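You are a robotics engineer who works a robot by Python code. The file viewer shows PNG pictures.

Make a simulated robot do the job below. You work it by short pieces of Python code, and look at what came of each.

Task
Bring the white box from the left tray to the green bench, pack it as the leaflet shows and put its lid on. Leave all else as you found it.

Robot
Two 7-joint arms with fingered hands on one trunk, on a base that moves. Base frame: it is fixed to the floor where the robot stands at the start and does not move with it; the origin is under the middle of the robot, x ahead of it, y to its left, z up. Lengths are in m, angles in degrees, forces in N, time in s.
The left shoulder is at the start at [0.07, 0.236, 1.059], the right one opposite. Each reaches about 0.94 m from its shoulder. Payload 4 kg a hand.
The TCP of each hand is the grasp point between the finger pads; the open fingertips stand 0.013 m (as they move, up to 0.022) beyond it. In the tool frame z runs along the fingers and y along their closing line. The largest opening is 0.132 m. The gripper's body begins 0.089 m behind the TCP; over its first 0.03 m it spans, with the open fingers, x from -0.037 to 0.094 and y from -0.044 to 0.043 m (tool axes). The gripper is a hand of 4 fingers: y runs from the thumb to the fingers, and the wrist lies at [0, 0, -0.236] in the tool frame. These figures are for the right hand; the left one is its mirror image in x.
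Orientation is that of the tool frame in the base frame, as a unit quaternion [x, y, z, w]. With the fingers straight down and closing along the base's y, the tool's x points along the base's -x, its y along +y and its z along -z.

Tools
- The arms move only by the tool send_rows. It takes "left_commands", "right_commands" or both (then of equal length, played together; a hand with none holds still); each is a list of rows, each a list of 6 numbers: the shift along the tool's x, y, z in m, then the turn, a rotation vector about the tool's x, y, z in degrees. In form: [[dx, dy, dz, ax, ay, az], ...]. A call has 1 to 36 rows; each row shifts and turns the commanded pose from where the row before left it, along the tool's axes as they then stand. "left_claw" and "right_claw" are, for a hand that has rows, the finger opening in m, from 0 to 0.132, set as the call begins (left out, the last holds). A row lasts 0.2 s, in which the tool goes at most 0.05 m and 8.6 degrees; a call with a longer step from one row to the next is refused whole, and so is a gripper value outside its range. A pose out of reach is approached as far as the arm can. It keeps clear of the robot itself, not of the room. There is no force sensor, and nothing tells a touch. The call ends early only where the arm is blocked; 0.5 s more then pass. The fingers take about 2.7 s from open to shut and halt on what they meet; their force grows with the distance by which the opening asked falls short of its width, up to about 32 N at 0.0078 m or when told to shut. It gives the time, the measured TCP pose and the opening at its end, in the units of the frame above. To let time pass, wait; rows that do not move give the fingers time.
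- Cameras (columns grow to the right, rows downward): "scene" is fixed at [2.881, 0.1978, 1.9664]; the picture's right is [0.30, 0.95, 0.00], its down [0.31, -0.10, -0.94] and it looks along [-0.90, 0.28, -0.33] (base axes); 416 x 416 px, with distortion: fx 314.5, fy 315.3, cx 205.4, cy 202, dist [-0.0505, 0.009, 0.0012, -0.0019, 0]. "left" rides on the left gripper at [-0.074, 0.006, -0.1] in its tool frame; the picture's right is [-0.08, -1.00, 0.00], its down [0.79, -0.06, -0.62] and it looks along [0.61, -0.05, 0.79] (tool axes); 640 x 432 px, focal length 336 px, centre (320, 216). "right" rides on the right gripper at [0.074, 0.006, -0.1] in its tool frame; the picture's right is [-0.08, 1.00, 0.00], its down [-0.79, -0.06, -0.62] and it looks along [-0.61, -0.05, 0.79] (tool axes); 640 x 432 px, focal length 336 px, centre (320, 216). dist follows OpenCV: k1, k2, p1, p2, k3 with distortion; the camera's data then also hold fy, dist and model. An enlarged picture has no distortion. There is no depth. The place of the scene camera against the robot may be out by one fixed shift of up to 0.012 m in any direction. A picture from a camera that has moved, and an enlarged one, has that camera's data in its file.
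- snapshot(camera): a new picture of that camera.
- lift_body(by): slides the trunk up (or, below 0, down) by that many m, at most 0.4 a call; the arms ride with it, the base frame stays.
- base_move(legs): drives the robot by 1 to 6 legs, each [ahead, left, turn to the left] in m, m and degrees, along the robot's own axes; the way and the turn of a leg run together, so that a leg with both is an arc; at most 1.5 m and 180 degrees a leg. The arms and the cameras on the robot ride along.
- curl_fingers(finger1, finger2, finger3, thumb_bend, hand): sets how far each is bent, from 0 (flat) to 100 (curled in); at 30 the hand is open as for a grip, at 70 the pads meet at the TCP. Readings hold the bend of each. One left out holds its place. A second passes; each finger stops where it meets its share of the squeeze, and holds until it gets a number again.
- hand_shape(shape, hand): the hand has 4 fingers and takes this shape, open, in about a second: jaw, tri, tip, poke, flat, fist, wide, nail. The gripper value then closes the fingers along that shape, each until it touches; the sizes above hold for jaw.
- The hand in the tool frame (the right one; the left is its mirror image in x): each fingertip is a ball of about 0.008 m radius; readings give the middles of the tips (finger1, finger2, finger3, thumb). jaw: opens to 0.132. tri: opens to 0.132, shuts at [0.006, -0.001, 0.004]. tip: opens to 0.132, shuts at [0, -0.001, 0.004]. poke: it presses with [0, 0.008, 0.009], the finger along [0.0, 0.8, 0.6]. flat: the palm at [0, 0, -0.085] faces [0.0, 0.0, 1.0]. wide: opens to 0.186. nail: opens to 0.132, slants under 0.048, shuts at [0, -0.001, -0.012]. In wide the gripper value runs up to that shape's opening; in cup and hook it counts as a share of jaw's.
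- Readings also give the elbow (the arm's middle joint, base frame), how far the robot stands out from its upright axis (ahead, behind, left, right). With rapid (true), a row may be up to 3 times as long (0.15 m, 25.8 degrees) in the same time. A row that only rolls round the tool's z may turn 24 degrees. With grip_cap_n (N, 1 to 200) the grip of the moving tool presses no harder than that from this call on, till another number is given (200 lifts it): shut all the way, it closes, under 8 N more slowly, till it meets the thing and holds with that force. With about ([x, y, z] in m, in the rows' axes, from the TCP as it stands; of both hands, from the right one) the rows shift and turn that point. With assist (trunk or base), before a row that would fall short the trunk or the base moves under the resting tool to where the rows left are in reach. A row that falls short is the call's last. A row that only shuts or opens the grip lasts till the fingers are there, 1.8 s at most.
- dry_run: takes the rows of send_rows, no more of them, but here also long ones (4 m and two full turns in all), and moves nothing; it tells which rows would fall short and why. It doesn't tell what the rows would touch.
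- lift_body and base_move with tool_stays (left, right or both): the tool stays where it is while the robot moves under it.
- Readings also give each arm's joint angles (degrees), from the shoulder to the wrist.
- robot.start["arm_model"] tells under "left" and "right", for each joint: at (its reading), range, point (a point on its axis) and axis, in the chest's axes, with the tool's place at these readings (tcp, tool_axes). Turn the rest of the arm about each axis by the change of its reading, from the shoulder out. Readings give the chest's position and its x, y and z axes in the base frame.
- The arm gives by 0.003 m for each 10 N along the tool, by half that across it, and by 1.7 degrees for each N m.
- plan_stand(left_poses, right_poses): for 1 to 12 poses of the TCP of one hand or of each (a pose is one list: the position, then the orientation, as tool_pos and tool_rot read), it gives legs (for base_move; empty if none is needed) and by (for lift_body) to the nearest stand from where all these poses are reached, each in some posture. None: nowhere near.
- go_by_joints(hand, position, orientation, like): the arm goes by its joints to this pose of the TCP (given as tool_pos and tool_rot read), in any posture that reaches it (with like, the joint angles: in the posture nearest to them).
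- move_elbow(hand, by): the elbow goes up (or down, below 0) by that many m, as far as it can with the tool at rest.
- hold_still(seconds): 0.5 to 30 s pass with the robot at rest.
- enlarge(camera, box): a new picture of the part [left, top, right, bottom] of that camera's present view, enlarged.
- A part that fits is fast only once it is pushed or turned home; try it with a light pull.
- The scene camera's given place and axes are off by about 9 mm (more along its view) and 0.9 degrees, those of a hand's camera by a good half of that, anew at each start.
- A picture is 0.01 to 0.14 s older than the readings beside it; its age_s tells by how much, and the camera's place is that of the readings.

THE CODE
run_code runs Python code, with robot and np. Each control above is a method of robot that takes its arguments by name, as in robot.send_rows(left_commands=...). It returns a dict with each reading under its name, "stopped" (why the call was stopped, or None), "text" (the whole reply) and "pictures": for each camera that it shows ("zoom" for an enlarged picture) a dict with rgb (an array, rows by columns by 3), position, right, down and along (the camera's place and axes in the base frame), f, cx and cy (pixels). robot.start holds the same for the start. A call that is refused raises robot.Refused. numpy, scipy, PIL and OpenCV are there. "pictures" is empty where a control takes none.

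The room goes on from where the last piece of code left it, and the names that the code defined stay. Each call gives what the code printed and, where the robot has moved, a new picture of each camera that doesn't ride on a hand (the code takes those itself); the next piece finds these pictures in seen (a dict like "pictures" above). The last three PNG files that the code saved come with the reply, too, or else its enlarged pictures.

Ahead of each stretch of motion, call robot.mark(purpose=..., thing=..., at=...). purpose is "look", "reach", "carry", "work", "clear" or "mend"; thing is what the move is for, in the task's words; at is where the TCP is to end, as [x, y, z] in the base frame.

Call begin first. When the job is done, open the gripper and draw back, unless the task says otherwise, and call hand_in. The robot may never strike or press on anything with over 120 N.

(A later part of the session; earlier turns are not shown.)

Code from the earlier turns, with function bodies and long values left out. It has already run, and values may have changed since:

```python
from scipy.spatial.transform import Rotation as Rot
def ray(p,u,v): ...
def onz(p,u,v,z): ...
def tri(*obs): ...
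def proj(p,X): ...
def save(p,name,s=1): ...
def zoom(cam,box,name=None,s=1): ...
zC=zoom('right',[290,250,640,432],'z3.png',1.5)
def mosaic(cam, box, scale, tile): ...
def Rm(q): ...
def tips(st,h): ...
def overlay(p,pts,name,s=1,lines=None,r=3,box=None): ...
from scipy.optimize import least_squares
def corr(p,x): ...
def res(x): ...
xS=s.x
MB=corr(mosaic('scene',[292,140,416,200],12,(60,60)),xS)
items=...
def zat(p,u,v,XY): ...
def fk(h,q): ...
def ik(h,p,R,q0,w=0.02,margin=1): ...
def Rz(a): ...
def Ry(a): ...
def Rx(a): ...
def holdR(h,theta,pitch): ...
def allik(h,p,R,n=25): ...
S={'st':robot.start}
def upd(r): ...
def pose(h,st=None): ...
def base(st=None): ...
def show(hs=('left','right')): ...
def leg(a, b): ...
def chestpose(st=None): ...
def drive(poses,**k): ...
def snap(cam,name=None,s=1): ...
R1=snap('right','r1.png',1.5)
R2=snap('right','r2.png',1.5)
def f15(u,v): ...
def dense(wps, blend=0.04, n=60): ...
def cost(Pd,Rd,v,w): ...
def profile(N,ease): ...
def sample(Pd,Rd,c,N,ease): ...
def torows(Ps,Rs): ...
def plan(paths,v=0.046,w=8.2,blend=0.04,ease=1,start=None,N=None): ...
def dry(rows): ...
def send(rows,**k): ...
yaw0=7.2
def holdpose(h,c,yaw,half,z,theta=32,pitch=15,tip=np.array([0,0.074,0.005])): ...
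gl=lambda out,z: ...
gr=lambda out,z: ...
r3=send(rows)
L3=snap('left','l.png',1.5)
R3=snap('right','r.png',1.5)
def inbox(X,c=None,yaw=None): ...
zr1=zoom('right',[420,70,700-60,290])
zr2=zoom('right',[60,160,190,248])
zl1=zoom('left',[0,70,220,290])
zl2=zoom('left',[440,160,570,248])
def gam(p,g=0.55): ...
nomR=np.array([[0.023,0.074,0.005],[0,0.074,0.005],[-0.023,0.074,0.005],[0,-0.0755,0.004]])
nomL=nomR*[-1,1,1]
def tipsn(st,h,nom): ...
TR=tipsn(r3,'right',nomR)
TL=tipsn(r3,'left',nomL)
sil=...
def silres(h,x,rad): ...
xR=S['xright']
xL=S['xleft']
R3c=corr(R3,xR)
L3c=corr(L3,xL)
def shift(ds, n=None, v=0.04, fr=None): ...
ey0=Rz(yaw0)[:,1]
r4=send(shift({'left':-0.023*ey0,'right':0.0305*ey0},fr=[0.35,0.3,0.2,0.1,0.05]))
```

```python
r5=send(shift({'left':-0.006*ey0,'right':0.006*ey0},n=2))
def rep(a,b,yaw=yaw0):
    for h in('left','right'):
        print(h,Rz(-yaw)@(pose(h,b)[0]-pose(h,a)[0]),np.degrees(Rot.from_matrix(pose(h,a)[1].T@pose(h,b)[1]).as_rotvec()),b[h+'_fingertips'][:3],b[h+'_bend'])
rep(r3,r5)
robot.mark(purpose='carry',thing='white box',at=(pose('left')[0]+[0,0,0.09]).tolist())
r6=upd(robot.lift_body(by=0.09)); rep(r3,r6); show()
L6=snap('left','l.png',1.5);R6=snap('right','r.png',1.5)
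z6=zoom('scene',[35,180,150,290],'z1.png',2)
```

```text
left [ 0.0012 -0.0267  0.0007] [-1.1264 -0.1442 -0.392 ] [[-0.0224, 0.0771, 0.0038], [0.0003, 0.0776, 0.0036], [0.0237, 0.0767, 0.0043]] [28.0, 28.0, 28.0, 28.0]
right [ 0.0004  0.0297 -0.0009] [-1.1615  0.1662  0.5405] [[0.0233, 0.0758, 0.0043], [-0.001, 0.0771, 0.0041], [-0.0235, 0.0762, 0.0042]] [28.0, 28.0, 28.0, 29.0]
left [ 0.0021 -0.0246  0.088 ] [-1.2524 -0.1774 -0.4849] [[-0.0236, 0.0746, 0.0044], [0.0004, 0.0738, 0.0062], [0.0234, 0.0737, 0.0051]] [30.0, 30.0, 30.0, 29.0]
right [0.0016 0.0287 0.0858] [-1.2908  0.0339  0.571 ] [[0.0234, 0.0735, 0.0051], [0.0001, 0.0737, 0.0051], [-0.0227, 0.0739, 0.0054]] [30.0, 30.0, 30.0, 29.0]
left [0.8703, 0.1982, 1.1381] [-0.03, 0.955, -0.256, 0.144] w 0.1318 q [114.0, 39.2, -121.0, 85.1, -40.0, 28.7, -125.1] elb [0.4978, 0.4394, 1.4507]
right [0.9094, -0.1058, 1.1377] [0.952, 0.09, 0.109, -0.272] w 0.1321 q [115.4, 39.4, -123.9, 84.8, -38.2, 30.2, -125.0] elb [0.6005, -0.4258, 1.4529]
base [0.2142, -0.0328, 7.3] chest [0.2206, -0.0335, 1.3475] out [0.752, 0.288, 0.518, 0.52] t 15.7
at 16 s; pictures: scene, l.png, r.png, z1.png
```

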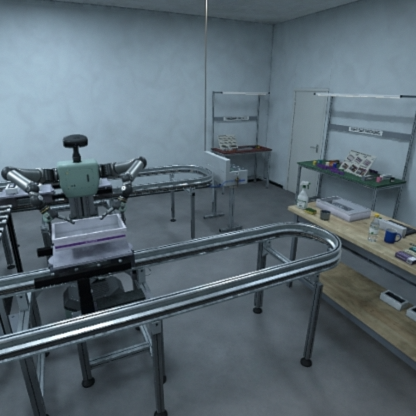

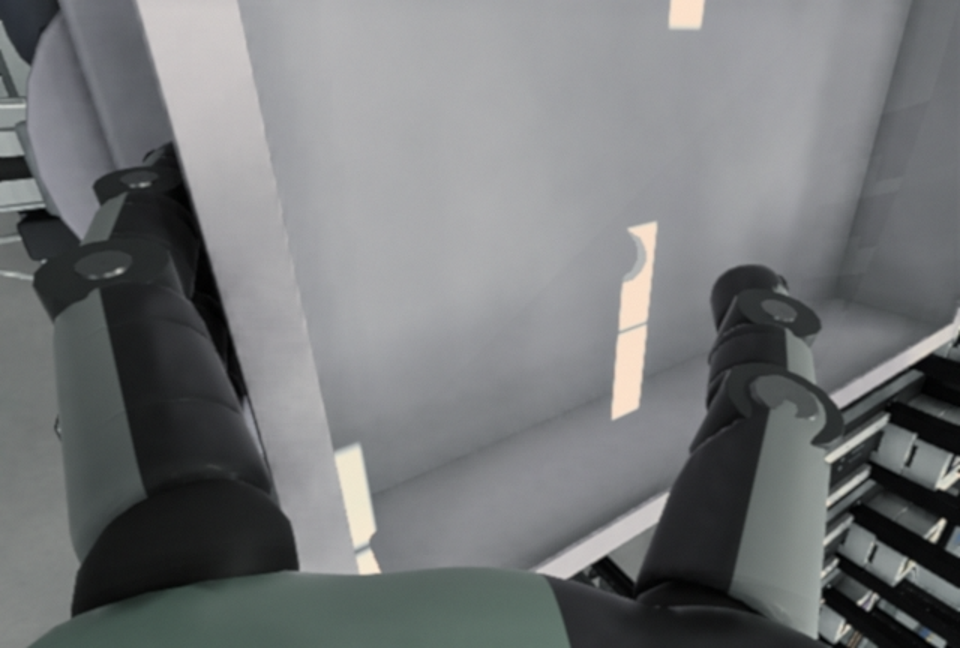

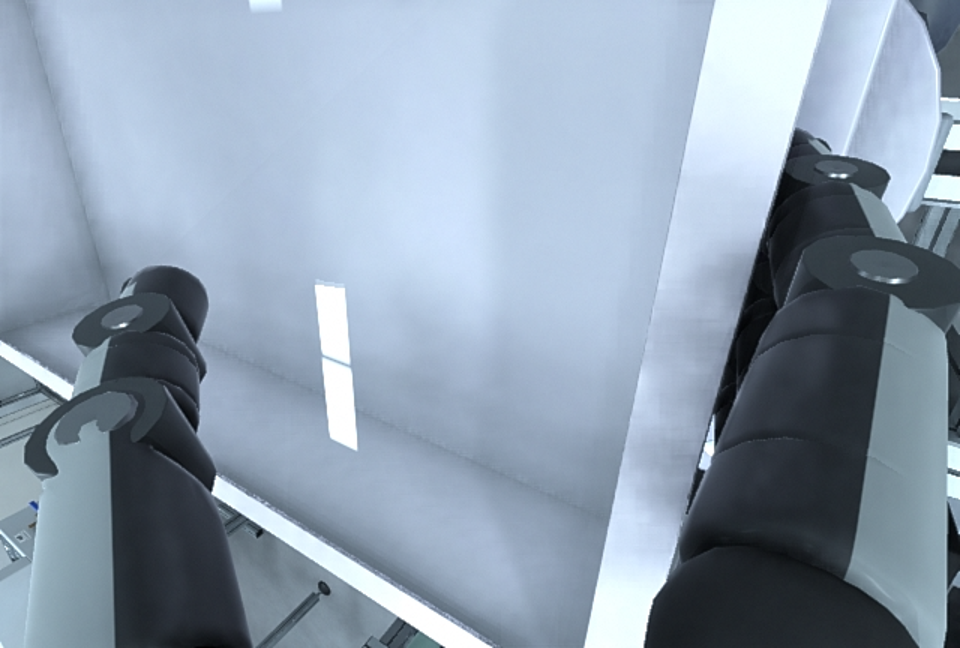

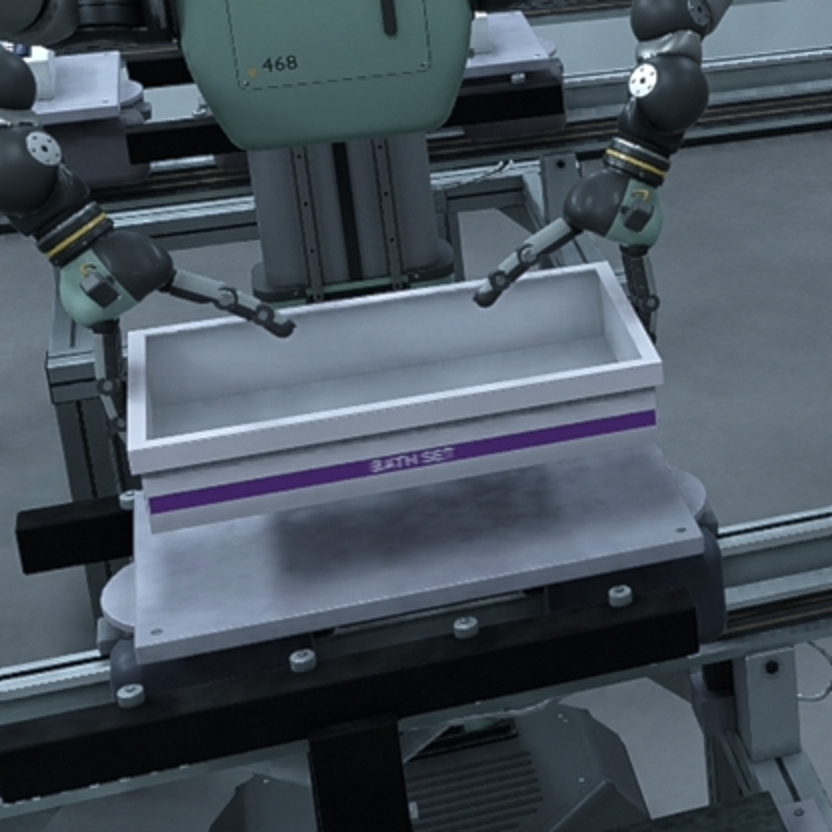

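```python
def rigid(H,wps,v=0.035,w=5,ease=2,blend=0.05):
    # H: hand poses in the held thing's frame; wps: poses of the thing in its starting frame
    Pd,Rd=dense([(np.zeros(3),np.eye(3))]+list(wps),blend); c=cost(Pd,Rd,v,w); N=1
    while profile(N,ease).sum()<c[-1]: N+=1
    Ps,Rs=sample(Pd,Rd,c,N,ease); out={}
    for h,(p,R) in H.items():
        out[h+'_commands']=torows(Ps+Rs.apply(p),Rs*Rot.from_matrix(R))
    return out
HB={h:holdpose(h,np.zeros(3),0,0.199,0.030) for h in('left','right')}
RY=7.5
def room(x,y,hd=None):
    p=Rz(RY)[:2,:2]@np.array([x,y]); return p if hd is None else np.r_[p,hd+RY]
def toroom(X): return Rz(-RY)[:2,:2]@np.array(X)[:2]
rows=rigid(HB,[(np.array([-0.17,0,0.0]),np.eye(3))]); d=dry(rows)
robot.mark(purpose='carry',thing='white box',at=[-1.49,3.42,0.93])
r7=send(rows); show(); rep(r3,r7)
print(toroom(base()))
```

```text
7 rows: every row is in reach
left fingertips at the last pose, as now bent (base frame): [[0.727, 0.234, 1.104], [0.705, 0.231, 1.098], [0.683, 0.228, 1.092], [0.699, 0.103, 1.176]]
right fingertips at the last pose, as now bent (base frame): [[0.779, -0.176, 1.105], [0.757, -0.179, 1.099], [0.735, -0.182, 1.093], [0.72, -0.056, 1.176]]
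left [0.699, 0.1757, 1.1383] [-0.028, 0.956, -0.255, 0.142] w 0.1317 q [121.7, 59.9, -119.6, 123.4, -45.3, 12.9, -115.7] elb [0.3942, 0.5156, 1.4405]
right [0.7394, -0.1265, 1.1388] [0.952, 0.091, 0.11, -0.271] w 0.1316 q [124.5, 60.3, -123.4, 122.9, -43.8, 14.0, -116.5] elb [0.5173, -0.5253, 1.4453]
base [0.2142, -0.0328, 7.3] chest [0.2178, -0.0326, 1.3479] out [0.582, 0.288, 0.6, 0.603] t 17.6
left [-0.1706 -0.0254  0.0882] [-1.3641  0.1157 -0.308 ] [[-0.0236, 0.0746, 0.0044], [-0.0003, 0.0738, 0.0054], [0.0234, 0.0737, 0.0051]] [30.0, 30.0, 30.0, 30.0]
right [-0.1696  0.0295  0.0869] [-1.3981  0.0993  0.4176] [[0.0234, 0.0735, 0.0051], [0.0001, 0.0737, 0.0051], [-0.0227, 0.0739, 0.0054]] [30.0, 30.0, 30.0, 30.0]
[ 0.2081 -0.0605]
at 18 s; pictures: scene
```

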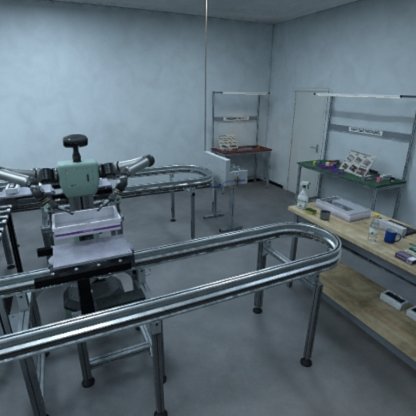

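```python
r8=drive([room(0.05,0.35,90),room(0.0,1.7,90),room(-0.25,2.62,90),room(-1.28,2.92,72)]); show(); print(toroom(base()))
print(r8['left_fingertips'],r8['right_fingertips'])
L8=snap('left','l.png',1.5);R8=snap('right','r.png',1.5)
z8=zoom('scene',[250,110,370,230],'z1.png',2)
```

```text
legs [[0.197, 0.448, 90.307], [1.35, 0.05, 0.0], [0.92, 0.25, 0.0], [0.136, 1.069, -18.0]]
left [-1.6875, 3.2753, 1.1392] [-0.581, 0.76, -0.125, 0.264] w 0.1315 q [121.7, 59.9, -119.6, 123.5, -45.4, 13.0, -115.7] elb [-2.1035, 3.0892, 1.4387]
right [-1.3865, 3.2174, 1.138] [0.719, 0.631, -0.07, -0.283] w 0.1311 q [124.6, 60.3, -123.4, 122.9, -43.9, 14.1, -116.6] elb [-1.0797, 2.8804, 1.4444]
base [-1.6388, 2.7488, 78.7] chest [-1.6395, 2.7511, 1.3495] out [0.582, 0.288, 0.6, 0.604] t 114.5
[-1.266   2.9392]
[[-0.0229, 0.0737, 0.0057], [-0.0004, 0.0726, 0.005], [0.0234, 0.0737, 0.0051], [-0.0005, -0.0757, 0.0041]] [[0.0234, 0.0735, 0.0051], [0.0002, 0.0758, 0.0055], [-0.0227, 0.0739, 0.0054], [-0.0003, -0.0742, 0.0044]]
at 115 s; pictures: scene, l.png, r.png, z1.png
```

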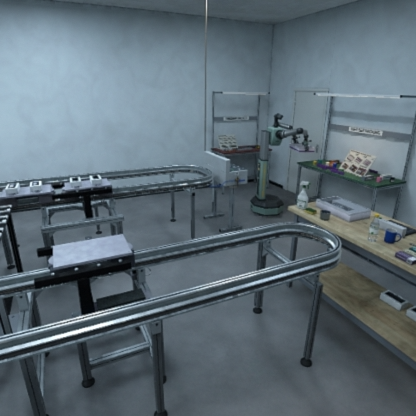

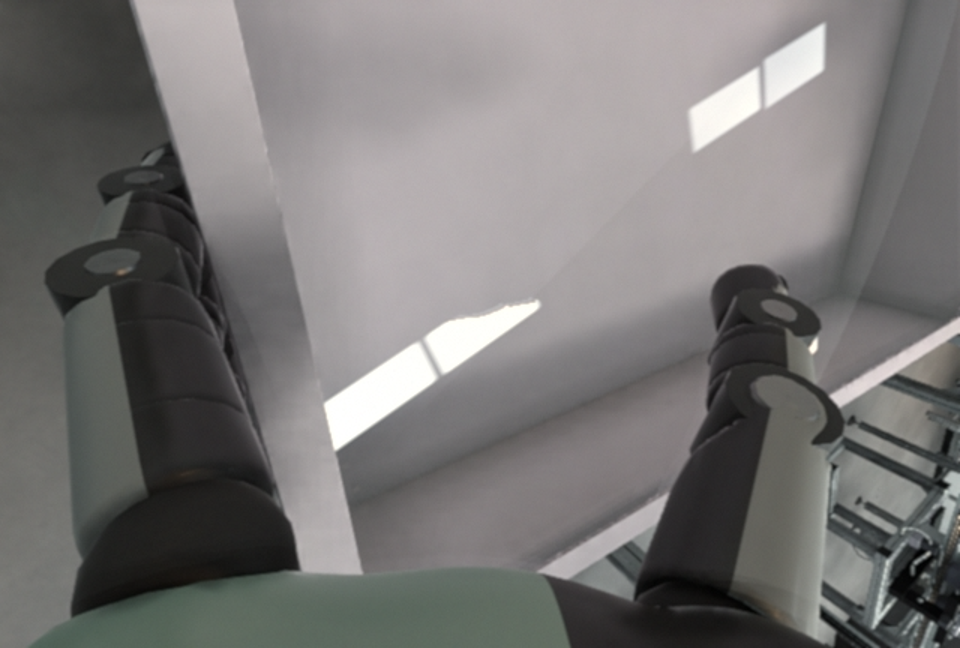

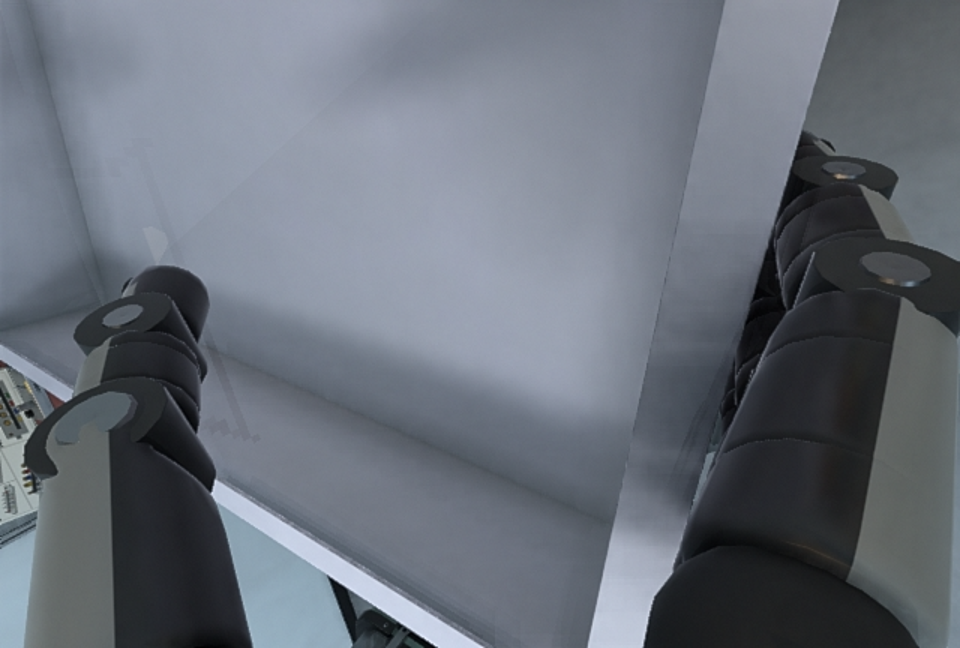

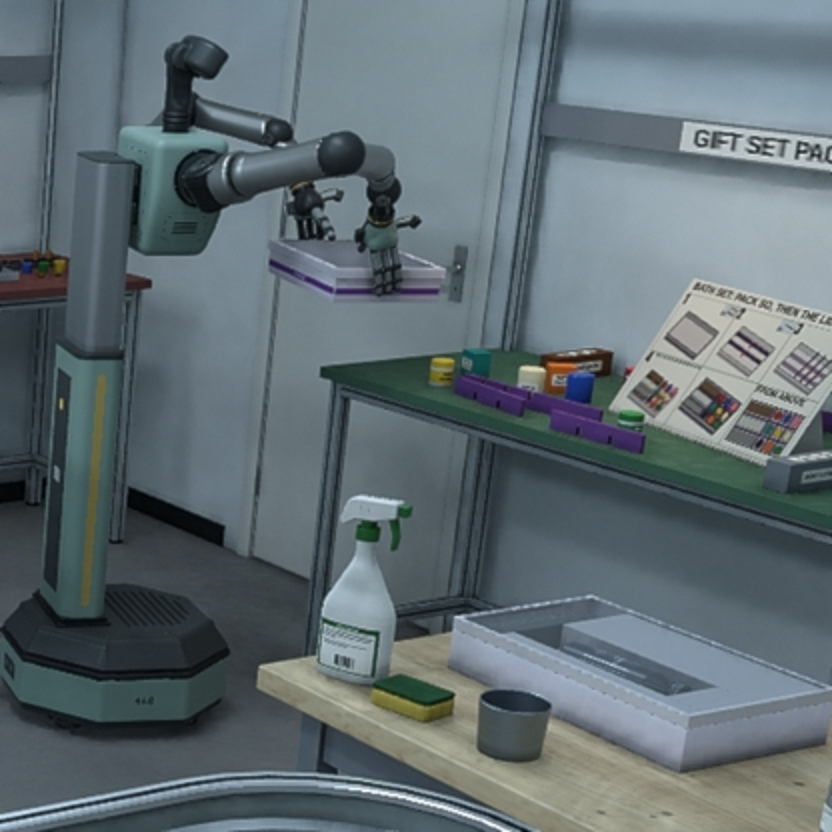

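```python
R8c=corr(R8,xR)
for z in (0.8,0.86,0.9):
    A=onz(MB,67,264,z); print(z,toroom(A),[toroom(onz(R8c,*f15(u,v),z))-toroom(A) for u,v in [(840,0),(959,0),(959,200)]])
z9=corr(zoom('scene',[255,130,325,200]),xS)
overlay(z9,list(tips(r8,'left'))+list(tips(r8,'right')),'z1.png',3,r=4)
z10=corr(zoom('scene',[265,180,335,250],'z2.png',2),xS)
```

```text
0.8 [-1.3137  3.5691] [array([ 0.4499, -0.1133]), array([ 0.5056, -0.1335]), array([ 0.5073, -0.2495])]
0.86 [-1.0974  3.3759] [array([0.2312, 0.0713]), array([0.2793, 0.0538]), array([ 0.2808, -0.0462])]
0.9 [-0.9532  3.2472] [array([0.0854, 0.1944]), array([0.1284, 0.1788]), array([0.1298, 0.0893])]
at 115 s; pictures: z1.png, z2.png
```

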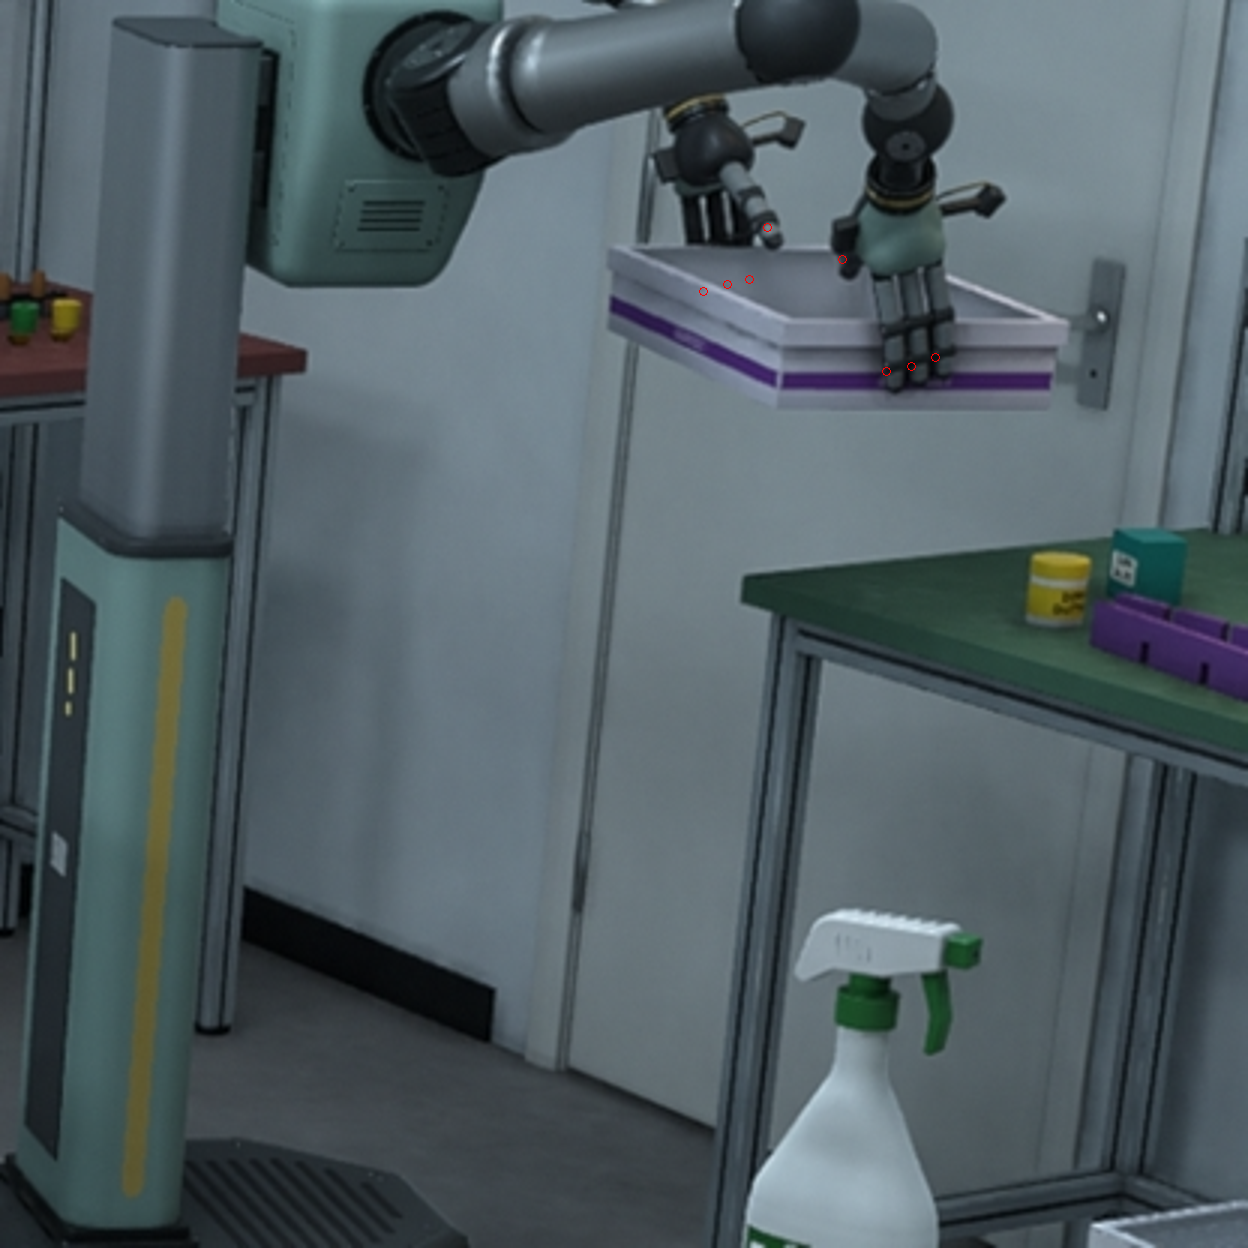

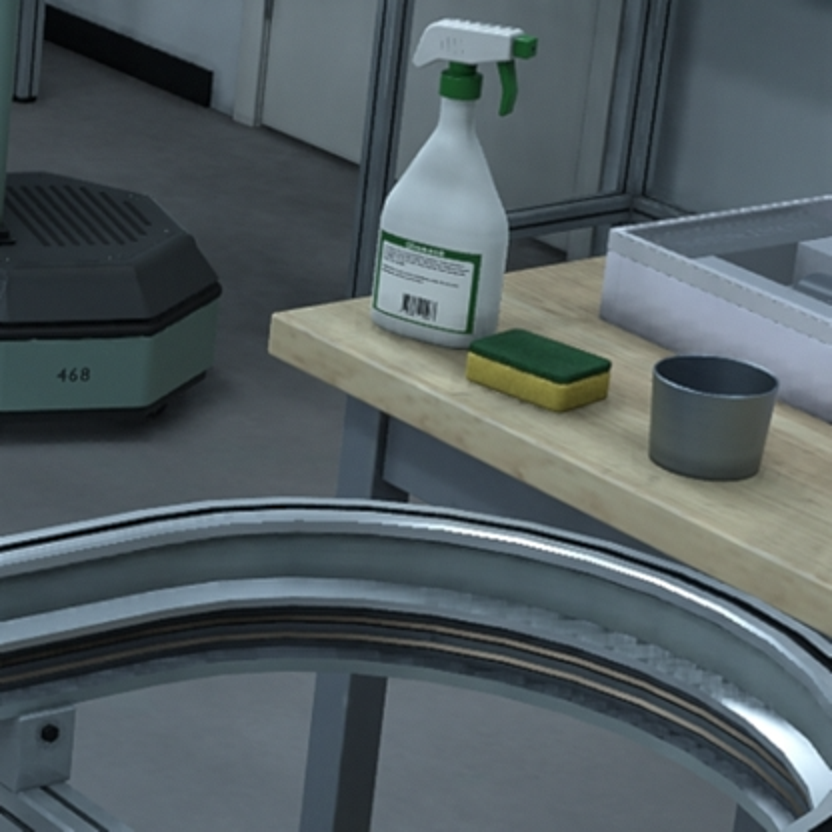

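```python
z9r=zoom('scene',[255,130,325,200]); z10r=zoom('scene',[265,180,335,250])
tr8=tipsn(r8,'right',nomR);tl8=tipsn(r8,'left',nomL)
obs2=[(tr8[0],(939,371)),(tr8[1],(916,378)),(tr8[2],(892,383)),(tr8[3],(849,269)),(tl8[3],(772,239))]
def res2(x):
    r=res(x); q=corr(z9r,x)
    for X,uv in obs2: r+=list((proj(q,X)*3+1-uv)/2.5)
    return r
s=least_squares(res2,xS); xS=s.x; print(np.degrees(xS[:3]),xS[3:],np.array(s.fun))
z9=corr(z9r,xS);z10=corr(z10r,xS)
MB=corr(mosaic('scene',[292,140,416,200],12,(60,60)),xS)
f3=lambda u,v:((u+.5)/3-.5,(v+.5)/3-.5)
print('wall',[toroom(onz(z9,*f3(u,v),0)) for u,v in [(243,940),(492,1042),(528,1060),(570,1070),(714,1131)]],toroom(onz(z10,565/2,255/2,0)))
print('foot between',toroom(onz(z10,365/2,297/2,0)),toroom(onz(z10,355/2,395/2,0)))
for z in (0.76,0.78,0.8,0.82,0.84,0.86):
    A=onz(MB,67,264,z);B=onz(MB,1053,549,z);C=onz(MB,1429,486,z)
    print(z,toroom(A),toroom(B),toroom(C),'short',np.linalg.norm(onz(MB,478,371,z)-onz(MB,641,417,z)).round(4),np.linalg.norm(onz(MB,308,310,z)-onz(MB,428,351,z)).round(4),'seen',toroom(onz(R8c,*f15(840,0),z)),'thick',(z-zat(MB,1051,571,B)[2]).round(4))
```

```text
[-0.2389  0.3018 -0.4356] [0.0031 0.0036 0.0021] [ 0.0917 -0.2524  0.1657  0.073  -0.0876  0.6494 -0.056  -0.2651 -0.4777  0.6036 -0.8713  0.386   0.4529  0.2663  0.6685 -0.4519  0.0233 -0.5322 -0.223
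  0.1877 -0.5477  0.4745  0.0084  0.198 ]
wall [array([-2.7672,  4.0836]), array([-2.2668,  4.0935]), array([-2.1884,  4.0862]), array([-2.1349,  4.1068]), array([-1.8737,  4.1064])] [-1.3593  4.0989]
foot between [-1.3313  3.6614] [-1.0016  3.3629]
0.76 [-1.5064  3.7331] [0.1512 3.7446] [0.1479 4.4163] short 0.2701 0.2615 seen [-0.8622  3.4616] thick 0.0258
0.78 [-1.4334  3.668 ] [0.1966 3.6794] [0.1934 4.3399] short 0.2656 0.2572 seen [-0.863   3.4587] thick 0.0254
0.8 [-1.3604  3.603 ] [0.2421 3.6141] [0.2389 4.2635] short 0.2611 0.2528 seen [-0.8638  3.4559] thick 0.025
0.82 [-1.2874  3.5379] [0.2875 3.5489] [0.2843 4.1871] short 0.2566 0.2485 seen [-0.8646  3.453 ] thick 0.0245
0.84 [-1.2143  3.4729] [0.333  3.4837] [0.3298 4.1107] short 0.2521 0.2441 seen [-0.8654  3.4501] thick 0.0241
0.86 [-1.1413  3.4078] [0.3784 3.4184] [0.3753 4.0343] short 0.2477 0.2398 seen [-0.8661  3.4473] thick 0.0237
at 115 s; pictures: 084_zoom.png, 085_zoom.png, 086_zoom.png
```

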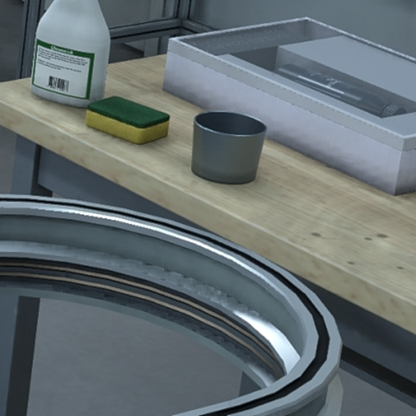

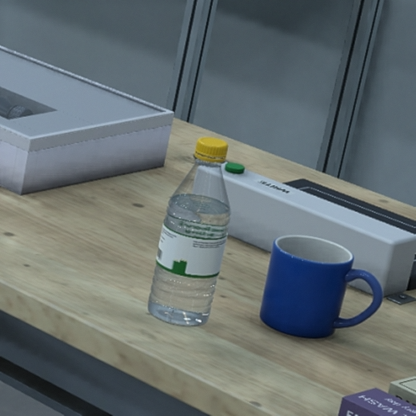

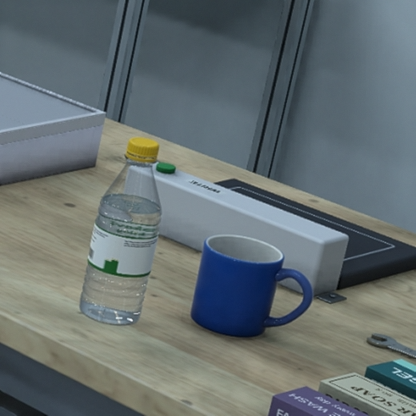

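```python
ZB=0.846
A=onz(MB,67,264,ZB);B=onz(MB,1053,549,ZB)
BY=np.degrees(np.arctan2(*(B-A)[1::-1])); BO=A.copy(); print(BO,BY,np.linalg.norm(B-A))
def W(u,v,z=0): return BO+Rz(BY)@np.array([u,v,z])
def UV(X):
    X=np.array(X,float)
    if len(X)==2: X=np.r_[X,BO[2]]
    return Rz(-BY)@(X-BO)
items.update({'post fl':(389,233),'post fr':(409,236),'teal L':(318,276),'teal F':(338,285),'yellow L':(262,290),'yellow F':(283,298)})
for k,(u,v) in items.items(): print(k,UV(onz(MB,u,v,ZB))[:2].round(3))
o,d=ray(z9,*f3(1095,322)); 
for vv in (0.62,0.58):
    t=(vv-UV(o)[1])/((Rz(-BY)@d)[1]); print('handle',UV(o+t*d))
print('wall',UV(onz(z9,*f3(714,1131),0)),UV(onz(z9,*f3(528,1060),0)),'robot',UV(base()[:2]),base()[2]-BY)
print('box in robot', Rz(-base()[2])@((tips(r8,'left')[1]+tips(r8,'right')[1])/2-np.r_[base()[:2],0]))
```

```text
[-1.633   3.2682  0.846 ] 7.898709664604936 1.5390673220554894
B [1.539 0.   ]
C [1.54  0.624]
D [0.003 0.623]
yellow [0.259 0.151]
teal [0.24  0.282]
short1 a [0.357 0.102]
short1 b [0.598 0.072]
long1 b [0.737 0.166]
short2 a [0.704 0.048]
short2 b [0.954 0.05 ]
cream [0.429 0.271]
orange [0.448 0.345]
blue [0.529 0.323]
brown a [0.338 0.415]
brown b [0.354 0.614]
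green [0.81  0.176]
leaf a [0.628 0.31 ]
leaf b [1.169 0.195]
leaf back [1.223 0.398]
grey a [1.255 0.053]
grey b [1.306 0.055]
grey c [1.318 0.232]
pink [1.409 0.229]
white a [1.365 0.35 ]
white b [1.366 0.559]
black [1.478 0.399]
div back b [1.101 0.607]
div back slot [1.016 0.601]
red [0.481 0.544]
post fl [0.018 0.586]
post fr [0.046 0.597]
teal L [0.201 0.271]
teal F [0.256 0.254]
yellow L [0.238 0.134]
yellow F [0.288 0.124]
handle [-0.2078  0.62    0.1752]
handle [-0.168  0.58   0.184]
wall [-0.6767  0.6577 -0.846 ] [-0.9915  0.6397 -0.846 ] robot [-0.0771 -0.5137  0.    ] 70.80129033539507
box in robot [ 0.5188 -0.0036  1.0975]
at 115 s; pictures: none, as the robot has not moved
```

```python
def simarm(h,wps,stance,zc,q0,n=8):
    # wps world poses; stance world (x,y,deg); returns final q, elbow and wrist in bench coords
    Rc=Rz(stance[2]);c=np.r_[stance[:2],zc]+Rc@[0.003,0,0];q=np.array(q0,float)
    p0,R0_,_,_=fk(h,q)
    Pd,Rd=dense([(p0,R0_)]+[(Rc.T@(p-c),Rc.T@R) for p,R in wps],0,n); worst=0
    for p,R in zip(Pd[1:],Rd[1:]):
        q,e=ik(h,p,R.as_matrix(),q,w=0.05); worst=max(worst,e)
    pts=fk(h,q)[2]
    return q.round(0),round(worst,1),UV(c+Rc@pts[3]).round(2),UV(c+Rc@pts[4]).round(2),UV(c+Rc@pts[5]).round(2)
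def stance(u,v,psi): return np.r_[W(u,v)[:2],BY+psi]
bc=W(0.056,0.205)
for psi,dist in ((25,0.52),(30,0.52),(35,0.50),(40,0.5)):
    sv=np.r_[(bc-dist*Rz(BY+psi)[:,0])[:2],BY+psi]; print(psi,UV(sv[:2]))
    for h in('left','right'):
        print('  ',h,simarm(h,[holdpose(h,bc,BY,0.207,ZB+0.03)],sv,1.35,r8[h+'_joint angles']))
        print('   lid',simarm(h,[holdpose(h,bc,BY,0.215,ZB+0.07,32,0)],sv,1.35,r8[h+'_joint angles']))
```

```text
25 [-0.4153 -0.0148  0.    ]
   left (array([  93.,   38., -130.,   83.,  -25.,   30., -154.]), np.float64(0.0), array([-0.27,  0.53,  0.5 ]), array([-0.04,  0.49,  0.33]), array([-0.01,  0.49,  0.27]))
   lid (array([  98.,   27., -133.,   70.,  -37.,   48., -148.]), np.float64(0.0), array([-0.22,  0.49,  0.53]), array([0.03, 0.48, 0.38]), array([0.06, 0.49, 0.31]))
   right (array([  90.,   54., -133.,  128.,  -15.,  -33., -113.]), np.float64(0.0), array([ 0.06, -0.35,  0.48]), array([ 0.02, -0.12,  0.32]), array([-0.01, -0.08,  0.27]))
   lid (array([ 100.,   58., -131.,  125.,  -28.,   -9., -100.]), np.float64(0.0), array([ 0.05, -0.37,  0.52]), array([ 0.07, -0.13,  0.38]), array([ 0.06, -0.08,  0.31]))
30 [-0.3943 -0.055   0.    ]
   left (array([  93.,   33., -131.,   77.,  -26.,   36., -157.]), np.float64(0.0), array([-0.27,  0.48,  0.5 ]), array([-0.04,  0.48,  0.33]), array([-0.01,  0.49,  0.27]))
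   lid (array([  97.,   21., -136.,   63.,  -37.,   54., -152.]), np.float64(0.0), array([-0.22,  0.44,  0.52]), array([0.03, 0.47, 0.38]), array([0.06, 0.49, 0.31]))
   right (array([  89.,   53., -133.,  131.,  -14.,  -40., -108.]), np.float64(0.0), array([ 0.11, -0.34,  0.48]), array([ 0.03, -0.12,  0.32]), array([-0.01, -0.08,  0.27]))
   lid (array([ 100.,   58., -131.,  129.,  -27.,  -15.,  -95.]), np.float64(0.0), array([ 0.1 , -0.37,  0.52]), array([ 0.08, -0.12,  0.38]), array([ 0.06, -0.08,  0.31]))
35 [-0.3536 -0.0818  0.    ]
   left (array([  93.,   31., -132.,   76.,  -26.,   39., -161.]), np.float64(0.0), array([-0.27,  0.46,  0.5 ]), array([-0.04,  0.48,  0.34]), array([-0.01,  0.49,  0.27]))
   lid (array([  98.,   19., -138.,   62.,  -37.,   56., -156.]), np.float64(0.0), array([-0.21,  0.42,  0.53]), array([0.03, 0.47, 0.38]), array([0.06, 0.49, 0.31]))
   right (array([  86.,   51., -134.,  135.,  -13.,  -51., -103.]), np.float64(0.0), array([ 0.18, -0.31,  0.47]), array([ 0.04, -0.11,  0.31]), array([-0.01, -0.08,  0.27]))
   lid (array([  98.,   59., -132.,  135.,  -26.,  -25.,  -89.]), np.float64(0.0), array([ 0.17, -0.35,  0.51]), array([ 0.09, -0.12,  0.37]), array([ 0.06, -0.08,  0.31]))
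40 [-0.327  -0.1164  0.    ]
   left (array([  92.,   27., -133.,   69.,  -27.,   45., -164.]), np.float64(0.0), array([-0.27,  0.42,  0.5 ]), array([-0.04,  0.47,  0.33]), array([-0.01,  0.49,  0.27]))
   lid (array([  96.,   13., -142.,   55.,  -35.,   63., -159.]), np.float64(0.1), array([-0.2 ,  0.38,  0.52]), array([0.03, 0.46, 0.38]), array([0.06, 0.49, 0.31]))
   right (array([  85.,   46., -133.,  137.,  -17.,  -58.,  -93.]), np.float64(0.0), array([ 0.22, -0.27,  0.46]), array([ 0.05, -0.1 ,  0.32]), array([-0.01, -0.08,  0.27]))
   lid (array([  97.,   57., -132.,  138.,  -26.,  -32.,  -83.]), np.float64(0.0), array([ 0.22, -0.33,  0.51]), array([ 0.1 , -0.11,  0.37]), array([ 0.06, -0.08,  0.31]))
at 115 s; pictures: none, as the robot has not moved
```

```python
robot.mark(purpose='carry',thing='white box',at=holdpose('left',bc,BY,0.207,ZB+0.03)[0].tolist())
r9=drive([stance(-0.394,-0.055,30)]); show(); print(UV(base()[:2]),base()[2]-BY)
L9=snap('left','l.png',1.5);R9=snap('right','r.png',1.5)
z11=zoom('scene',[275,115,355,195],'z1.png',2)
```

```text
legs [[0.157, 0.547, -40.926]]
left [-1.7111, 3.5897, 1.1383] [-0.283, 0.913, -0.209, 0.205] w 0.1316 q [121.7, 59.9, -119.6, 123.4, -45.4, 13.1, -115.7] elb [-2.1492, 3.718, 1.4398]
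right [-1.5199, 3.35, 1.139] [0.893, 0.343, 0.033, -0.289] w 0.1314 q [124.5, 60.2, -123.4, 122.9, -43.9, 14.1, -116.6] elb [-1.5057, 2.8931, 1.4438]
base [-2.0176, 3.1532, 38.5] chest [-2.0137, 3.1609, 1.348] out [0.583, 0.288, 0.603, 0.601] t 133.7
[-0.3968 -0.061   0.    ] 30.601290335395063
at 134 s; pictures: scene, l.png, r.png, z1.png
```

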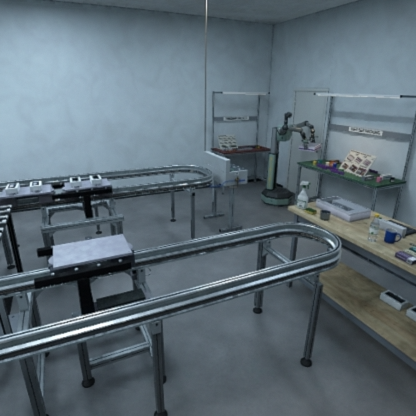

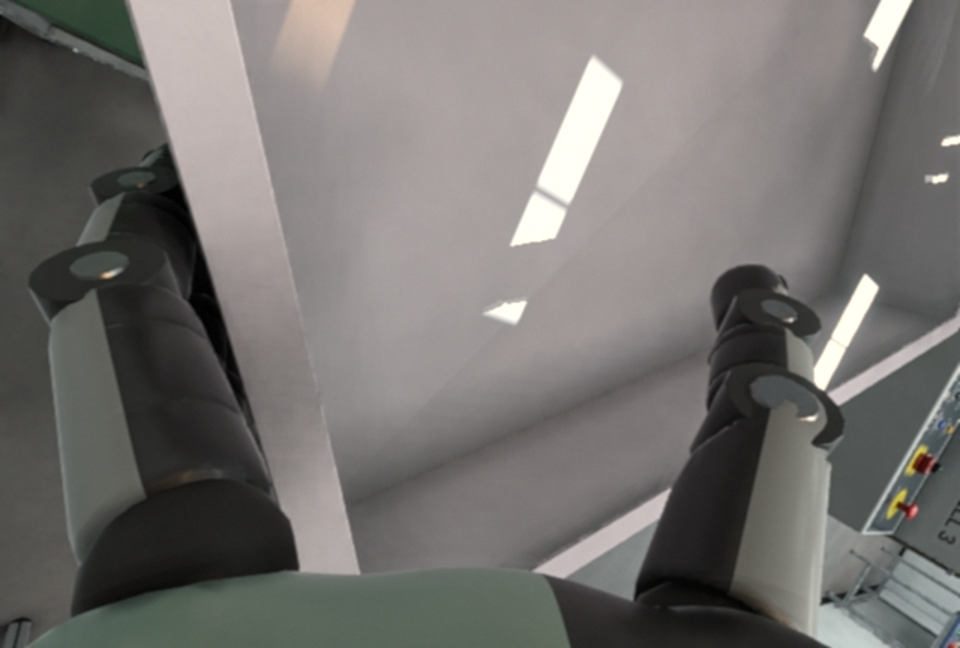

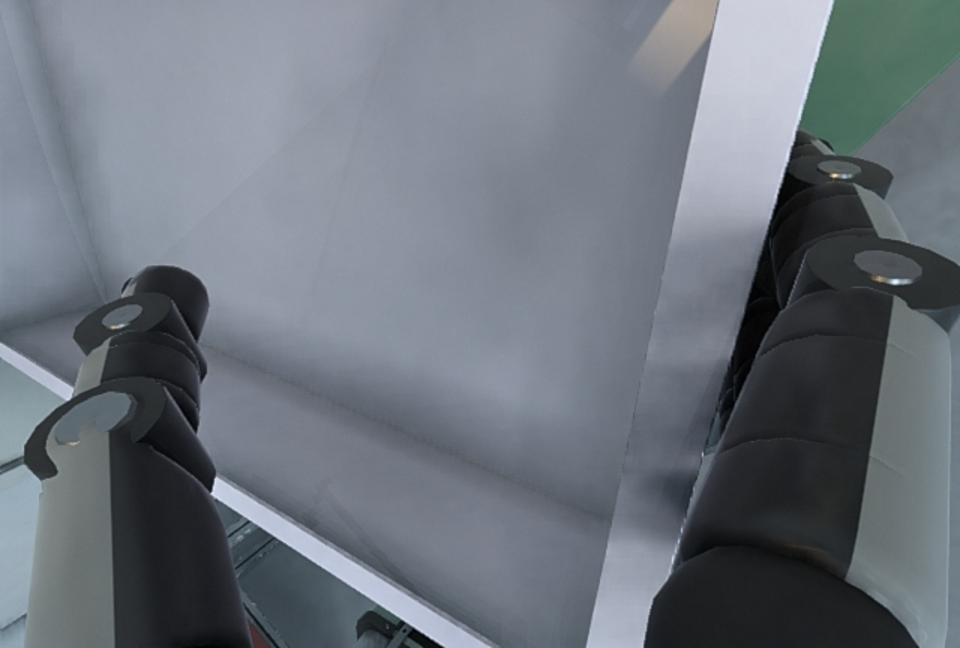

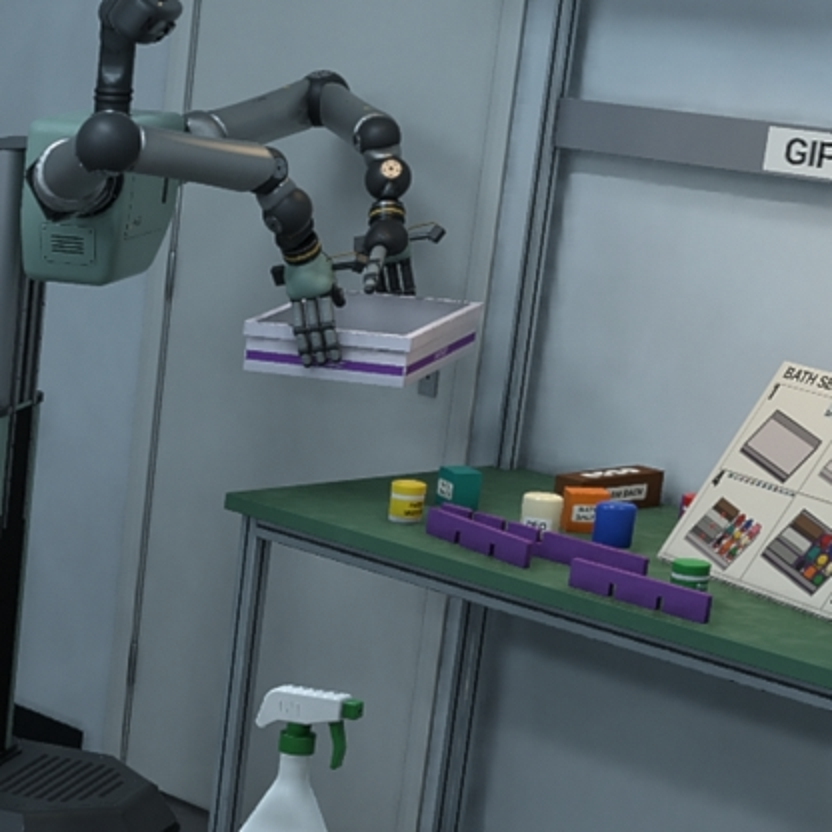

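```python
R9c=corr(R9,xR);L9c=corr(L9,xL);z11c=corr(z11,xS)
for z in (0.84,0.846,0.85):
    A_=onz(MB,67,264,z)
    print(z,'A',UV(A_)[:2],'front',[UV(onz(R9c,*f15(u,v),z))[:2] for u,v in [(958,56),(868,142)]],'left',[UV(onz(L9c,*f15(u,v),z))[:2] for u,v in [(20,6),(140,67)]])
# held box pose from the lid's corners in the scene + tips
t9l=tips(r9,'left');t9r=tips(r9,'right')
print(UV(t9l[:3].mean(0)),UV(t9r[:3].mean(0)))
cb=(t9l[:3].mean(0)+t9r[:3].mean(0))/2; dv=t9l[:3].mean(0)-t9r[:3].mean(0); yb=np.degrees(np.arctan2(dv[1],dv[0]))-90; print(UV(cb),yb-BY,np.linalg.norm(dv))
for nm,p,uvs in (('R',R9c,[(718,10),(590,630),(832,10),(705,470),(216,483),(470,644)]),('L',L9c,[(232,10),(358,560),(130,10),(668,509),(958,329)])):
    print(nm,[inbox(onz(p,*f15(u,v),cb[2]+0.050),cb,yb)[:2] for u,v in uvs])
def boxlines(c,yaw,L,Wd,z0,z1,R=None):
    R=Rz(yaw) if R is None else R
    cs=[(1,1),(1,-1),(-1,-1),(-1,1),(1,1)]
    f=lambda a,b,z:np.array(c)+R@np.array([a*Wd/2,b*L/2,z])
    return [[f(a,b,z0) for a,b in cs],[f(a,b,z1) for a,b in cs]]+[[f(a,b,z0),f(a,b,z1)] for a,b in cs[:4]]
z12=corr(zoom('scene',[290,130,335,175]),xS)
overlay(z12,[],'z1.png',2.5,lines=boxlines(cb,yb,0.4295,0.265,0.028,0.05)+boxlines(cb,yb,0.418,0.252,-0.031,-0.031)[:1])
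```

```text
0.84 A [-0.0218  0.0197] front [array([0.2528, 0.    ]), array([ 0.1998, -0.0011])] left [array([0.0006, 0.4766]), array([-0.0026,  0.4193])]
0.846 A [0. 0.] front [array([0.252 , 0.0005]), array([ 0.1997, -0.0005])] left [array([0.0002, 0.4756]), array([-0.0029,  0.4192])]
0.85 A [ 0.0145 -0.0131] front [array([0.2514, 0.0009]), array([ 0.1997, -0.0002])] left [array([0.    , 0.4749]), array([-0.0031,  0.4191])]
[-0.055   0.3872  0.2512] [0.1636 0.0181 0.2519]
[0.0543 0.2027 0.2515] 30.644023378876383 0.4290285346969082
R [array([ 0.0487, -0.2007]), array([-0.0854, -0.2017]), array([ 0.0484, -0.2147]), array([-0.0271, -0.2161]), array([-0.1214, -0.0391]), array([-0.1197, -0.1677])]
L [array([0.0525, 0.2012]), array([-0.0737,  0.2018]), array([0.0524, 0.2154]), array([-0.1299,  0.0734]), array([-0.1313, -0.2128])]
at 134 s; pictures: z1.png
```

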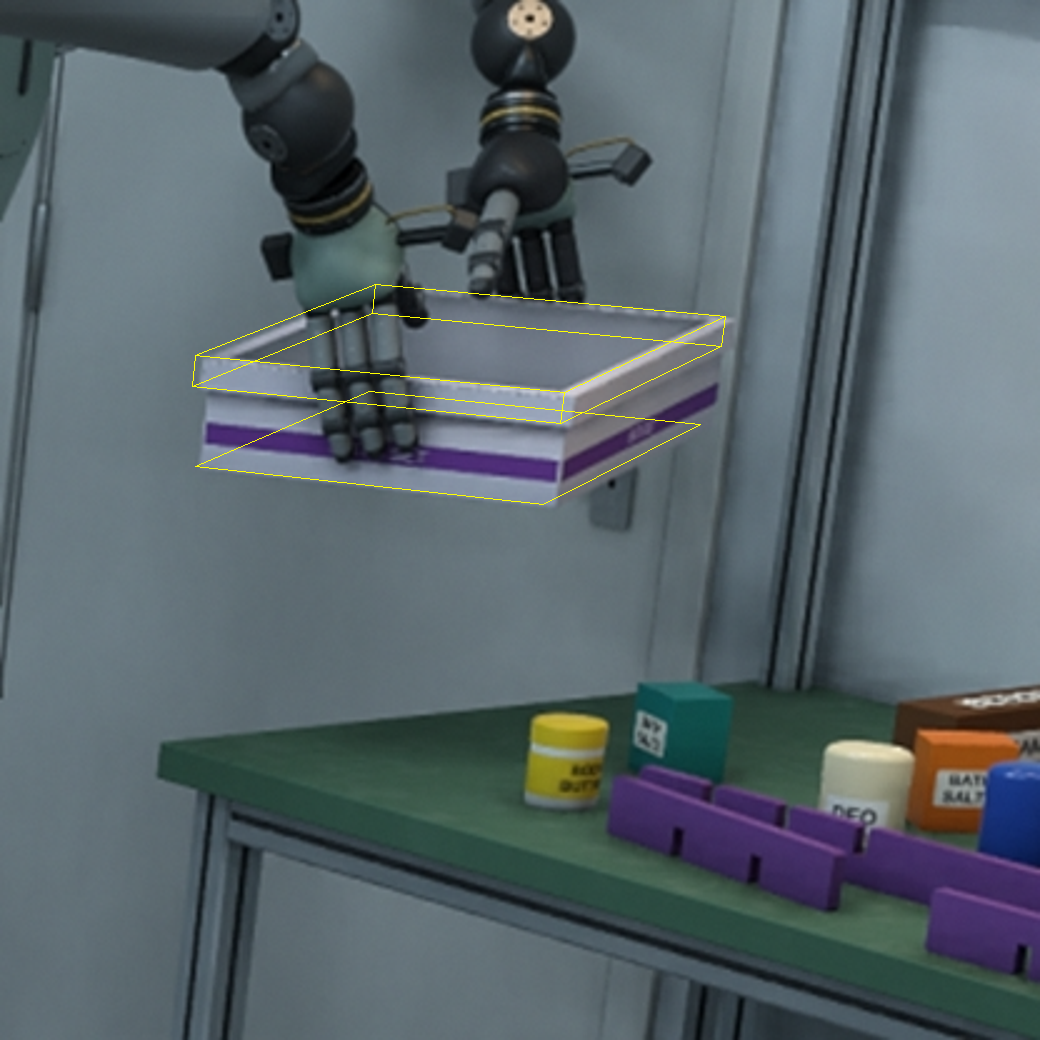

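```python
def heldframe(st=None):
    st=st or S['st']; a=tipsn(st,'left',nomL)[:3].mean(0); b=tipsn(st,'right',nomR)[:3].mean(0); dv=a-b
    return (a+b)/2,np.degrees(np.arctan2(dv[1],dv[0]))-90,dv
HB={h:holdpose(h,np.zeros(3),0,0.199,0.0) for h in('left','right')}
cb,yb,dv=heldframe(); tg=W(0.049,0.21,0.043)
dp=Rz(-yb)@(tg-cb); dR=Rz(BY-yb); print(dp,BY-yb)
rows=rigid(HB,[(np.array([dp[0],dp[1],-0.11]),dR),(dp,dR)],v=0.025,w=4.5); d=dry(rows)
if d.get('every row is in reach') is not None or 'every row is in reach' in d['text']:
    r10=send(rows); show(); cb,yb,dv=heldframe(); print(UV(cb),yb-BY,dv,np.linalg.norm(dv))
    L10=snap('left','l.png',1.5);R10=snap('right','r.png',1.5)
    z13=corr(zoom('scene',[290,135,335,180],'z1.png',2.5),xS)
```

```text
[-0.0006  0.009  -0.2088] -30.579830861278694
13 rows: every row is in reach
left fingertips at the last pose, as now bent (base frame): [[-1.618, 3.689, 0.896], [-1.64, 3.686, 0.89], [-1.662, 3.683, 0.884], [-1.644, 3.557, 0.967]]
right fingertips at the last pose, as now bent (base frame): [[-1.561, 3.281, 0.895], [-1.583, 3.277, 0.888], [-1.605, 3.275, 0.883], [-1.621, 3.4, 0.967]]
left [-1.6462, 3.6316, 0.9305] [-0.031, 0.956, -0.252, 0.145] w 0.1316 q [95.3, 35.7, -129.3, 81.1, -29.0, 33.5, -157.7] elb [-1.9882, 3.7116, 1.3534]
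right [-1.5989, 3.3273, 0.9308] [0.951, 0.101, 0.109, -0.272] w 0.1322 q [86.3, 53.8, -124.4, 133.3, -25.4, -42.7, -102.0] elb [-1.4757, 2.9453, 1.313]
base [-2.0176, 3.1531, 38.5] chest [-2.0133, 3.1597, 1.3453] out [0.687, 0.288, 0.503, 0.579] t 136.8
[0.0504 0.2079 0.044 ] 0.6825030353393382 [-0.0642  0.4252 -0.    ] 0.4300533497505171
at 137 s; pictures: scene, l.png, r.png, z1.png
```

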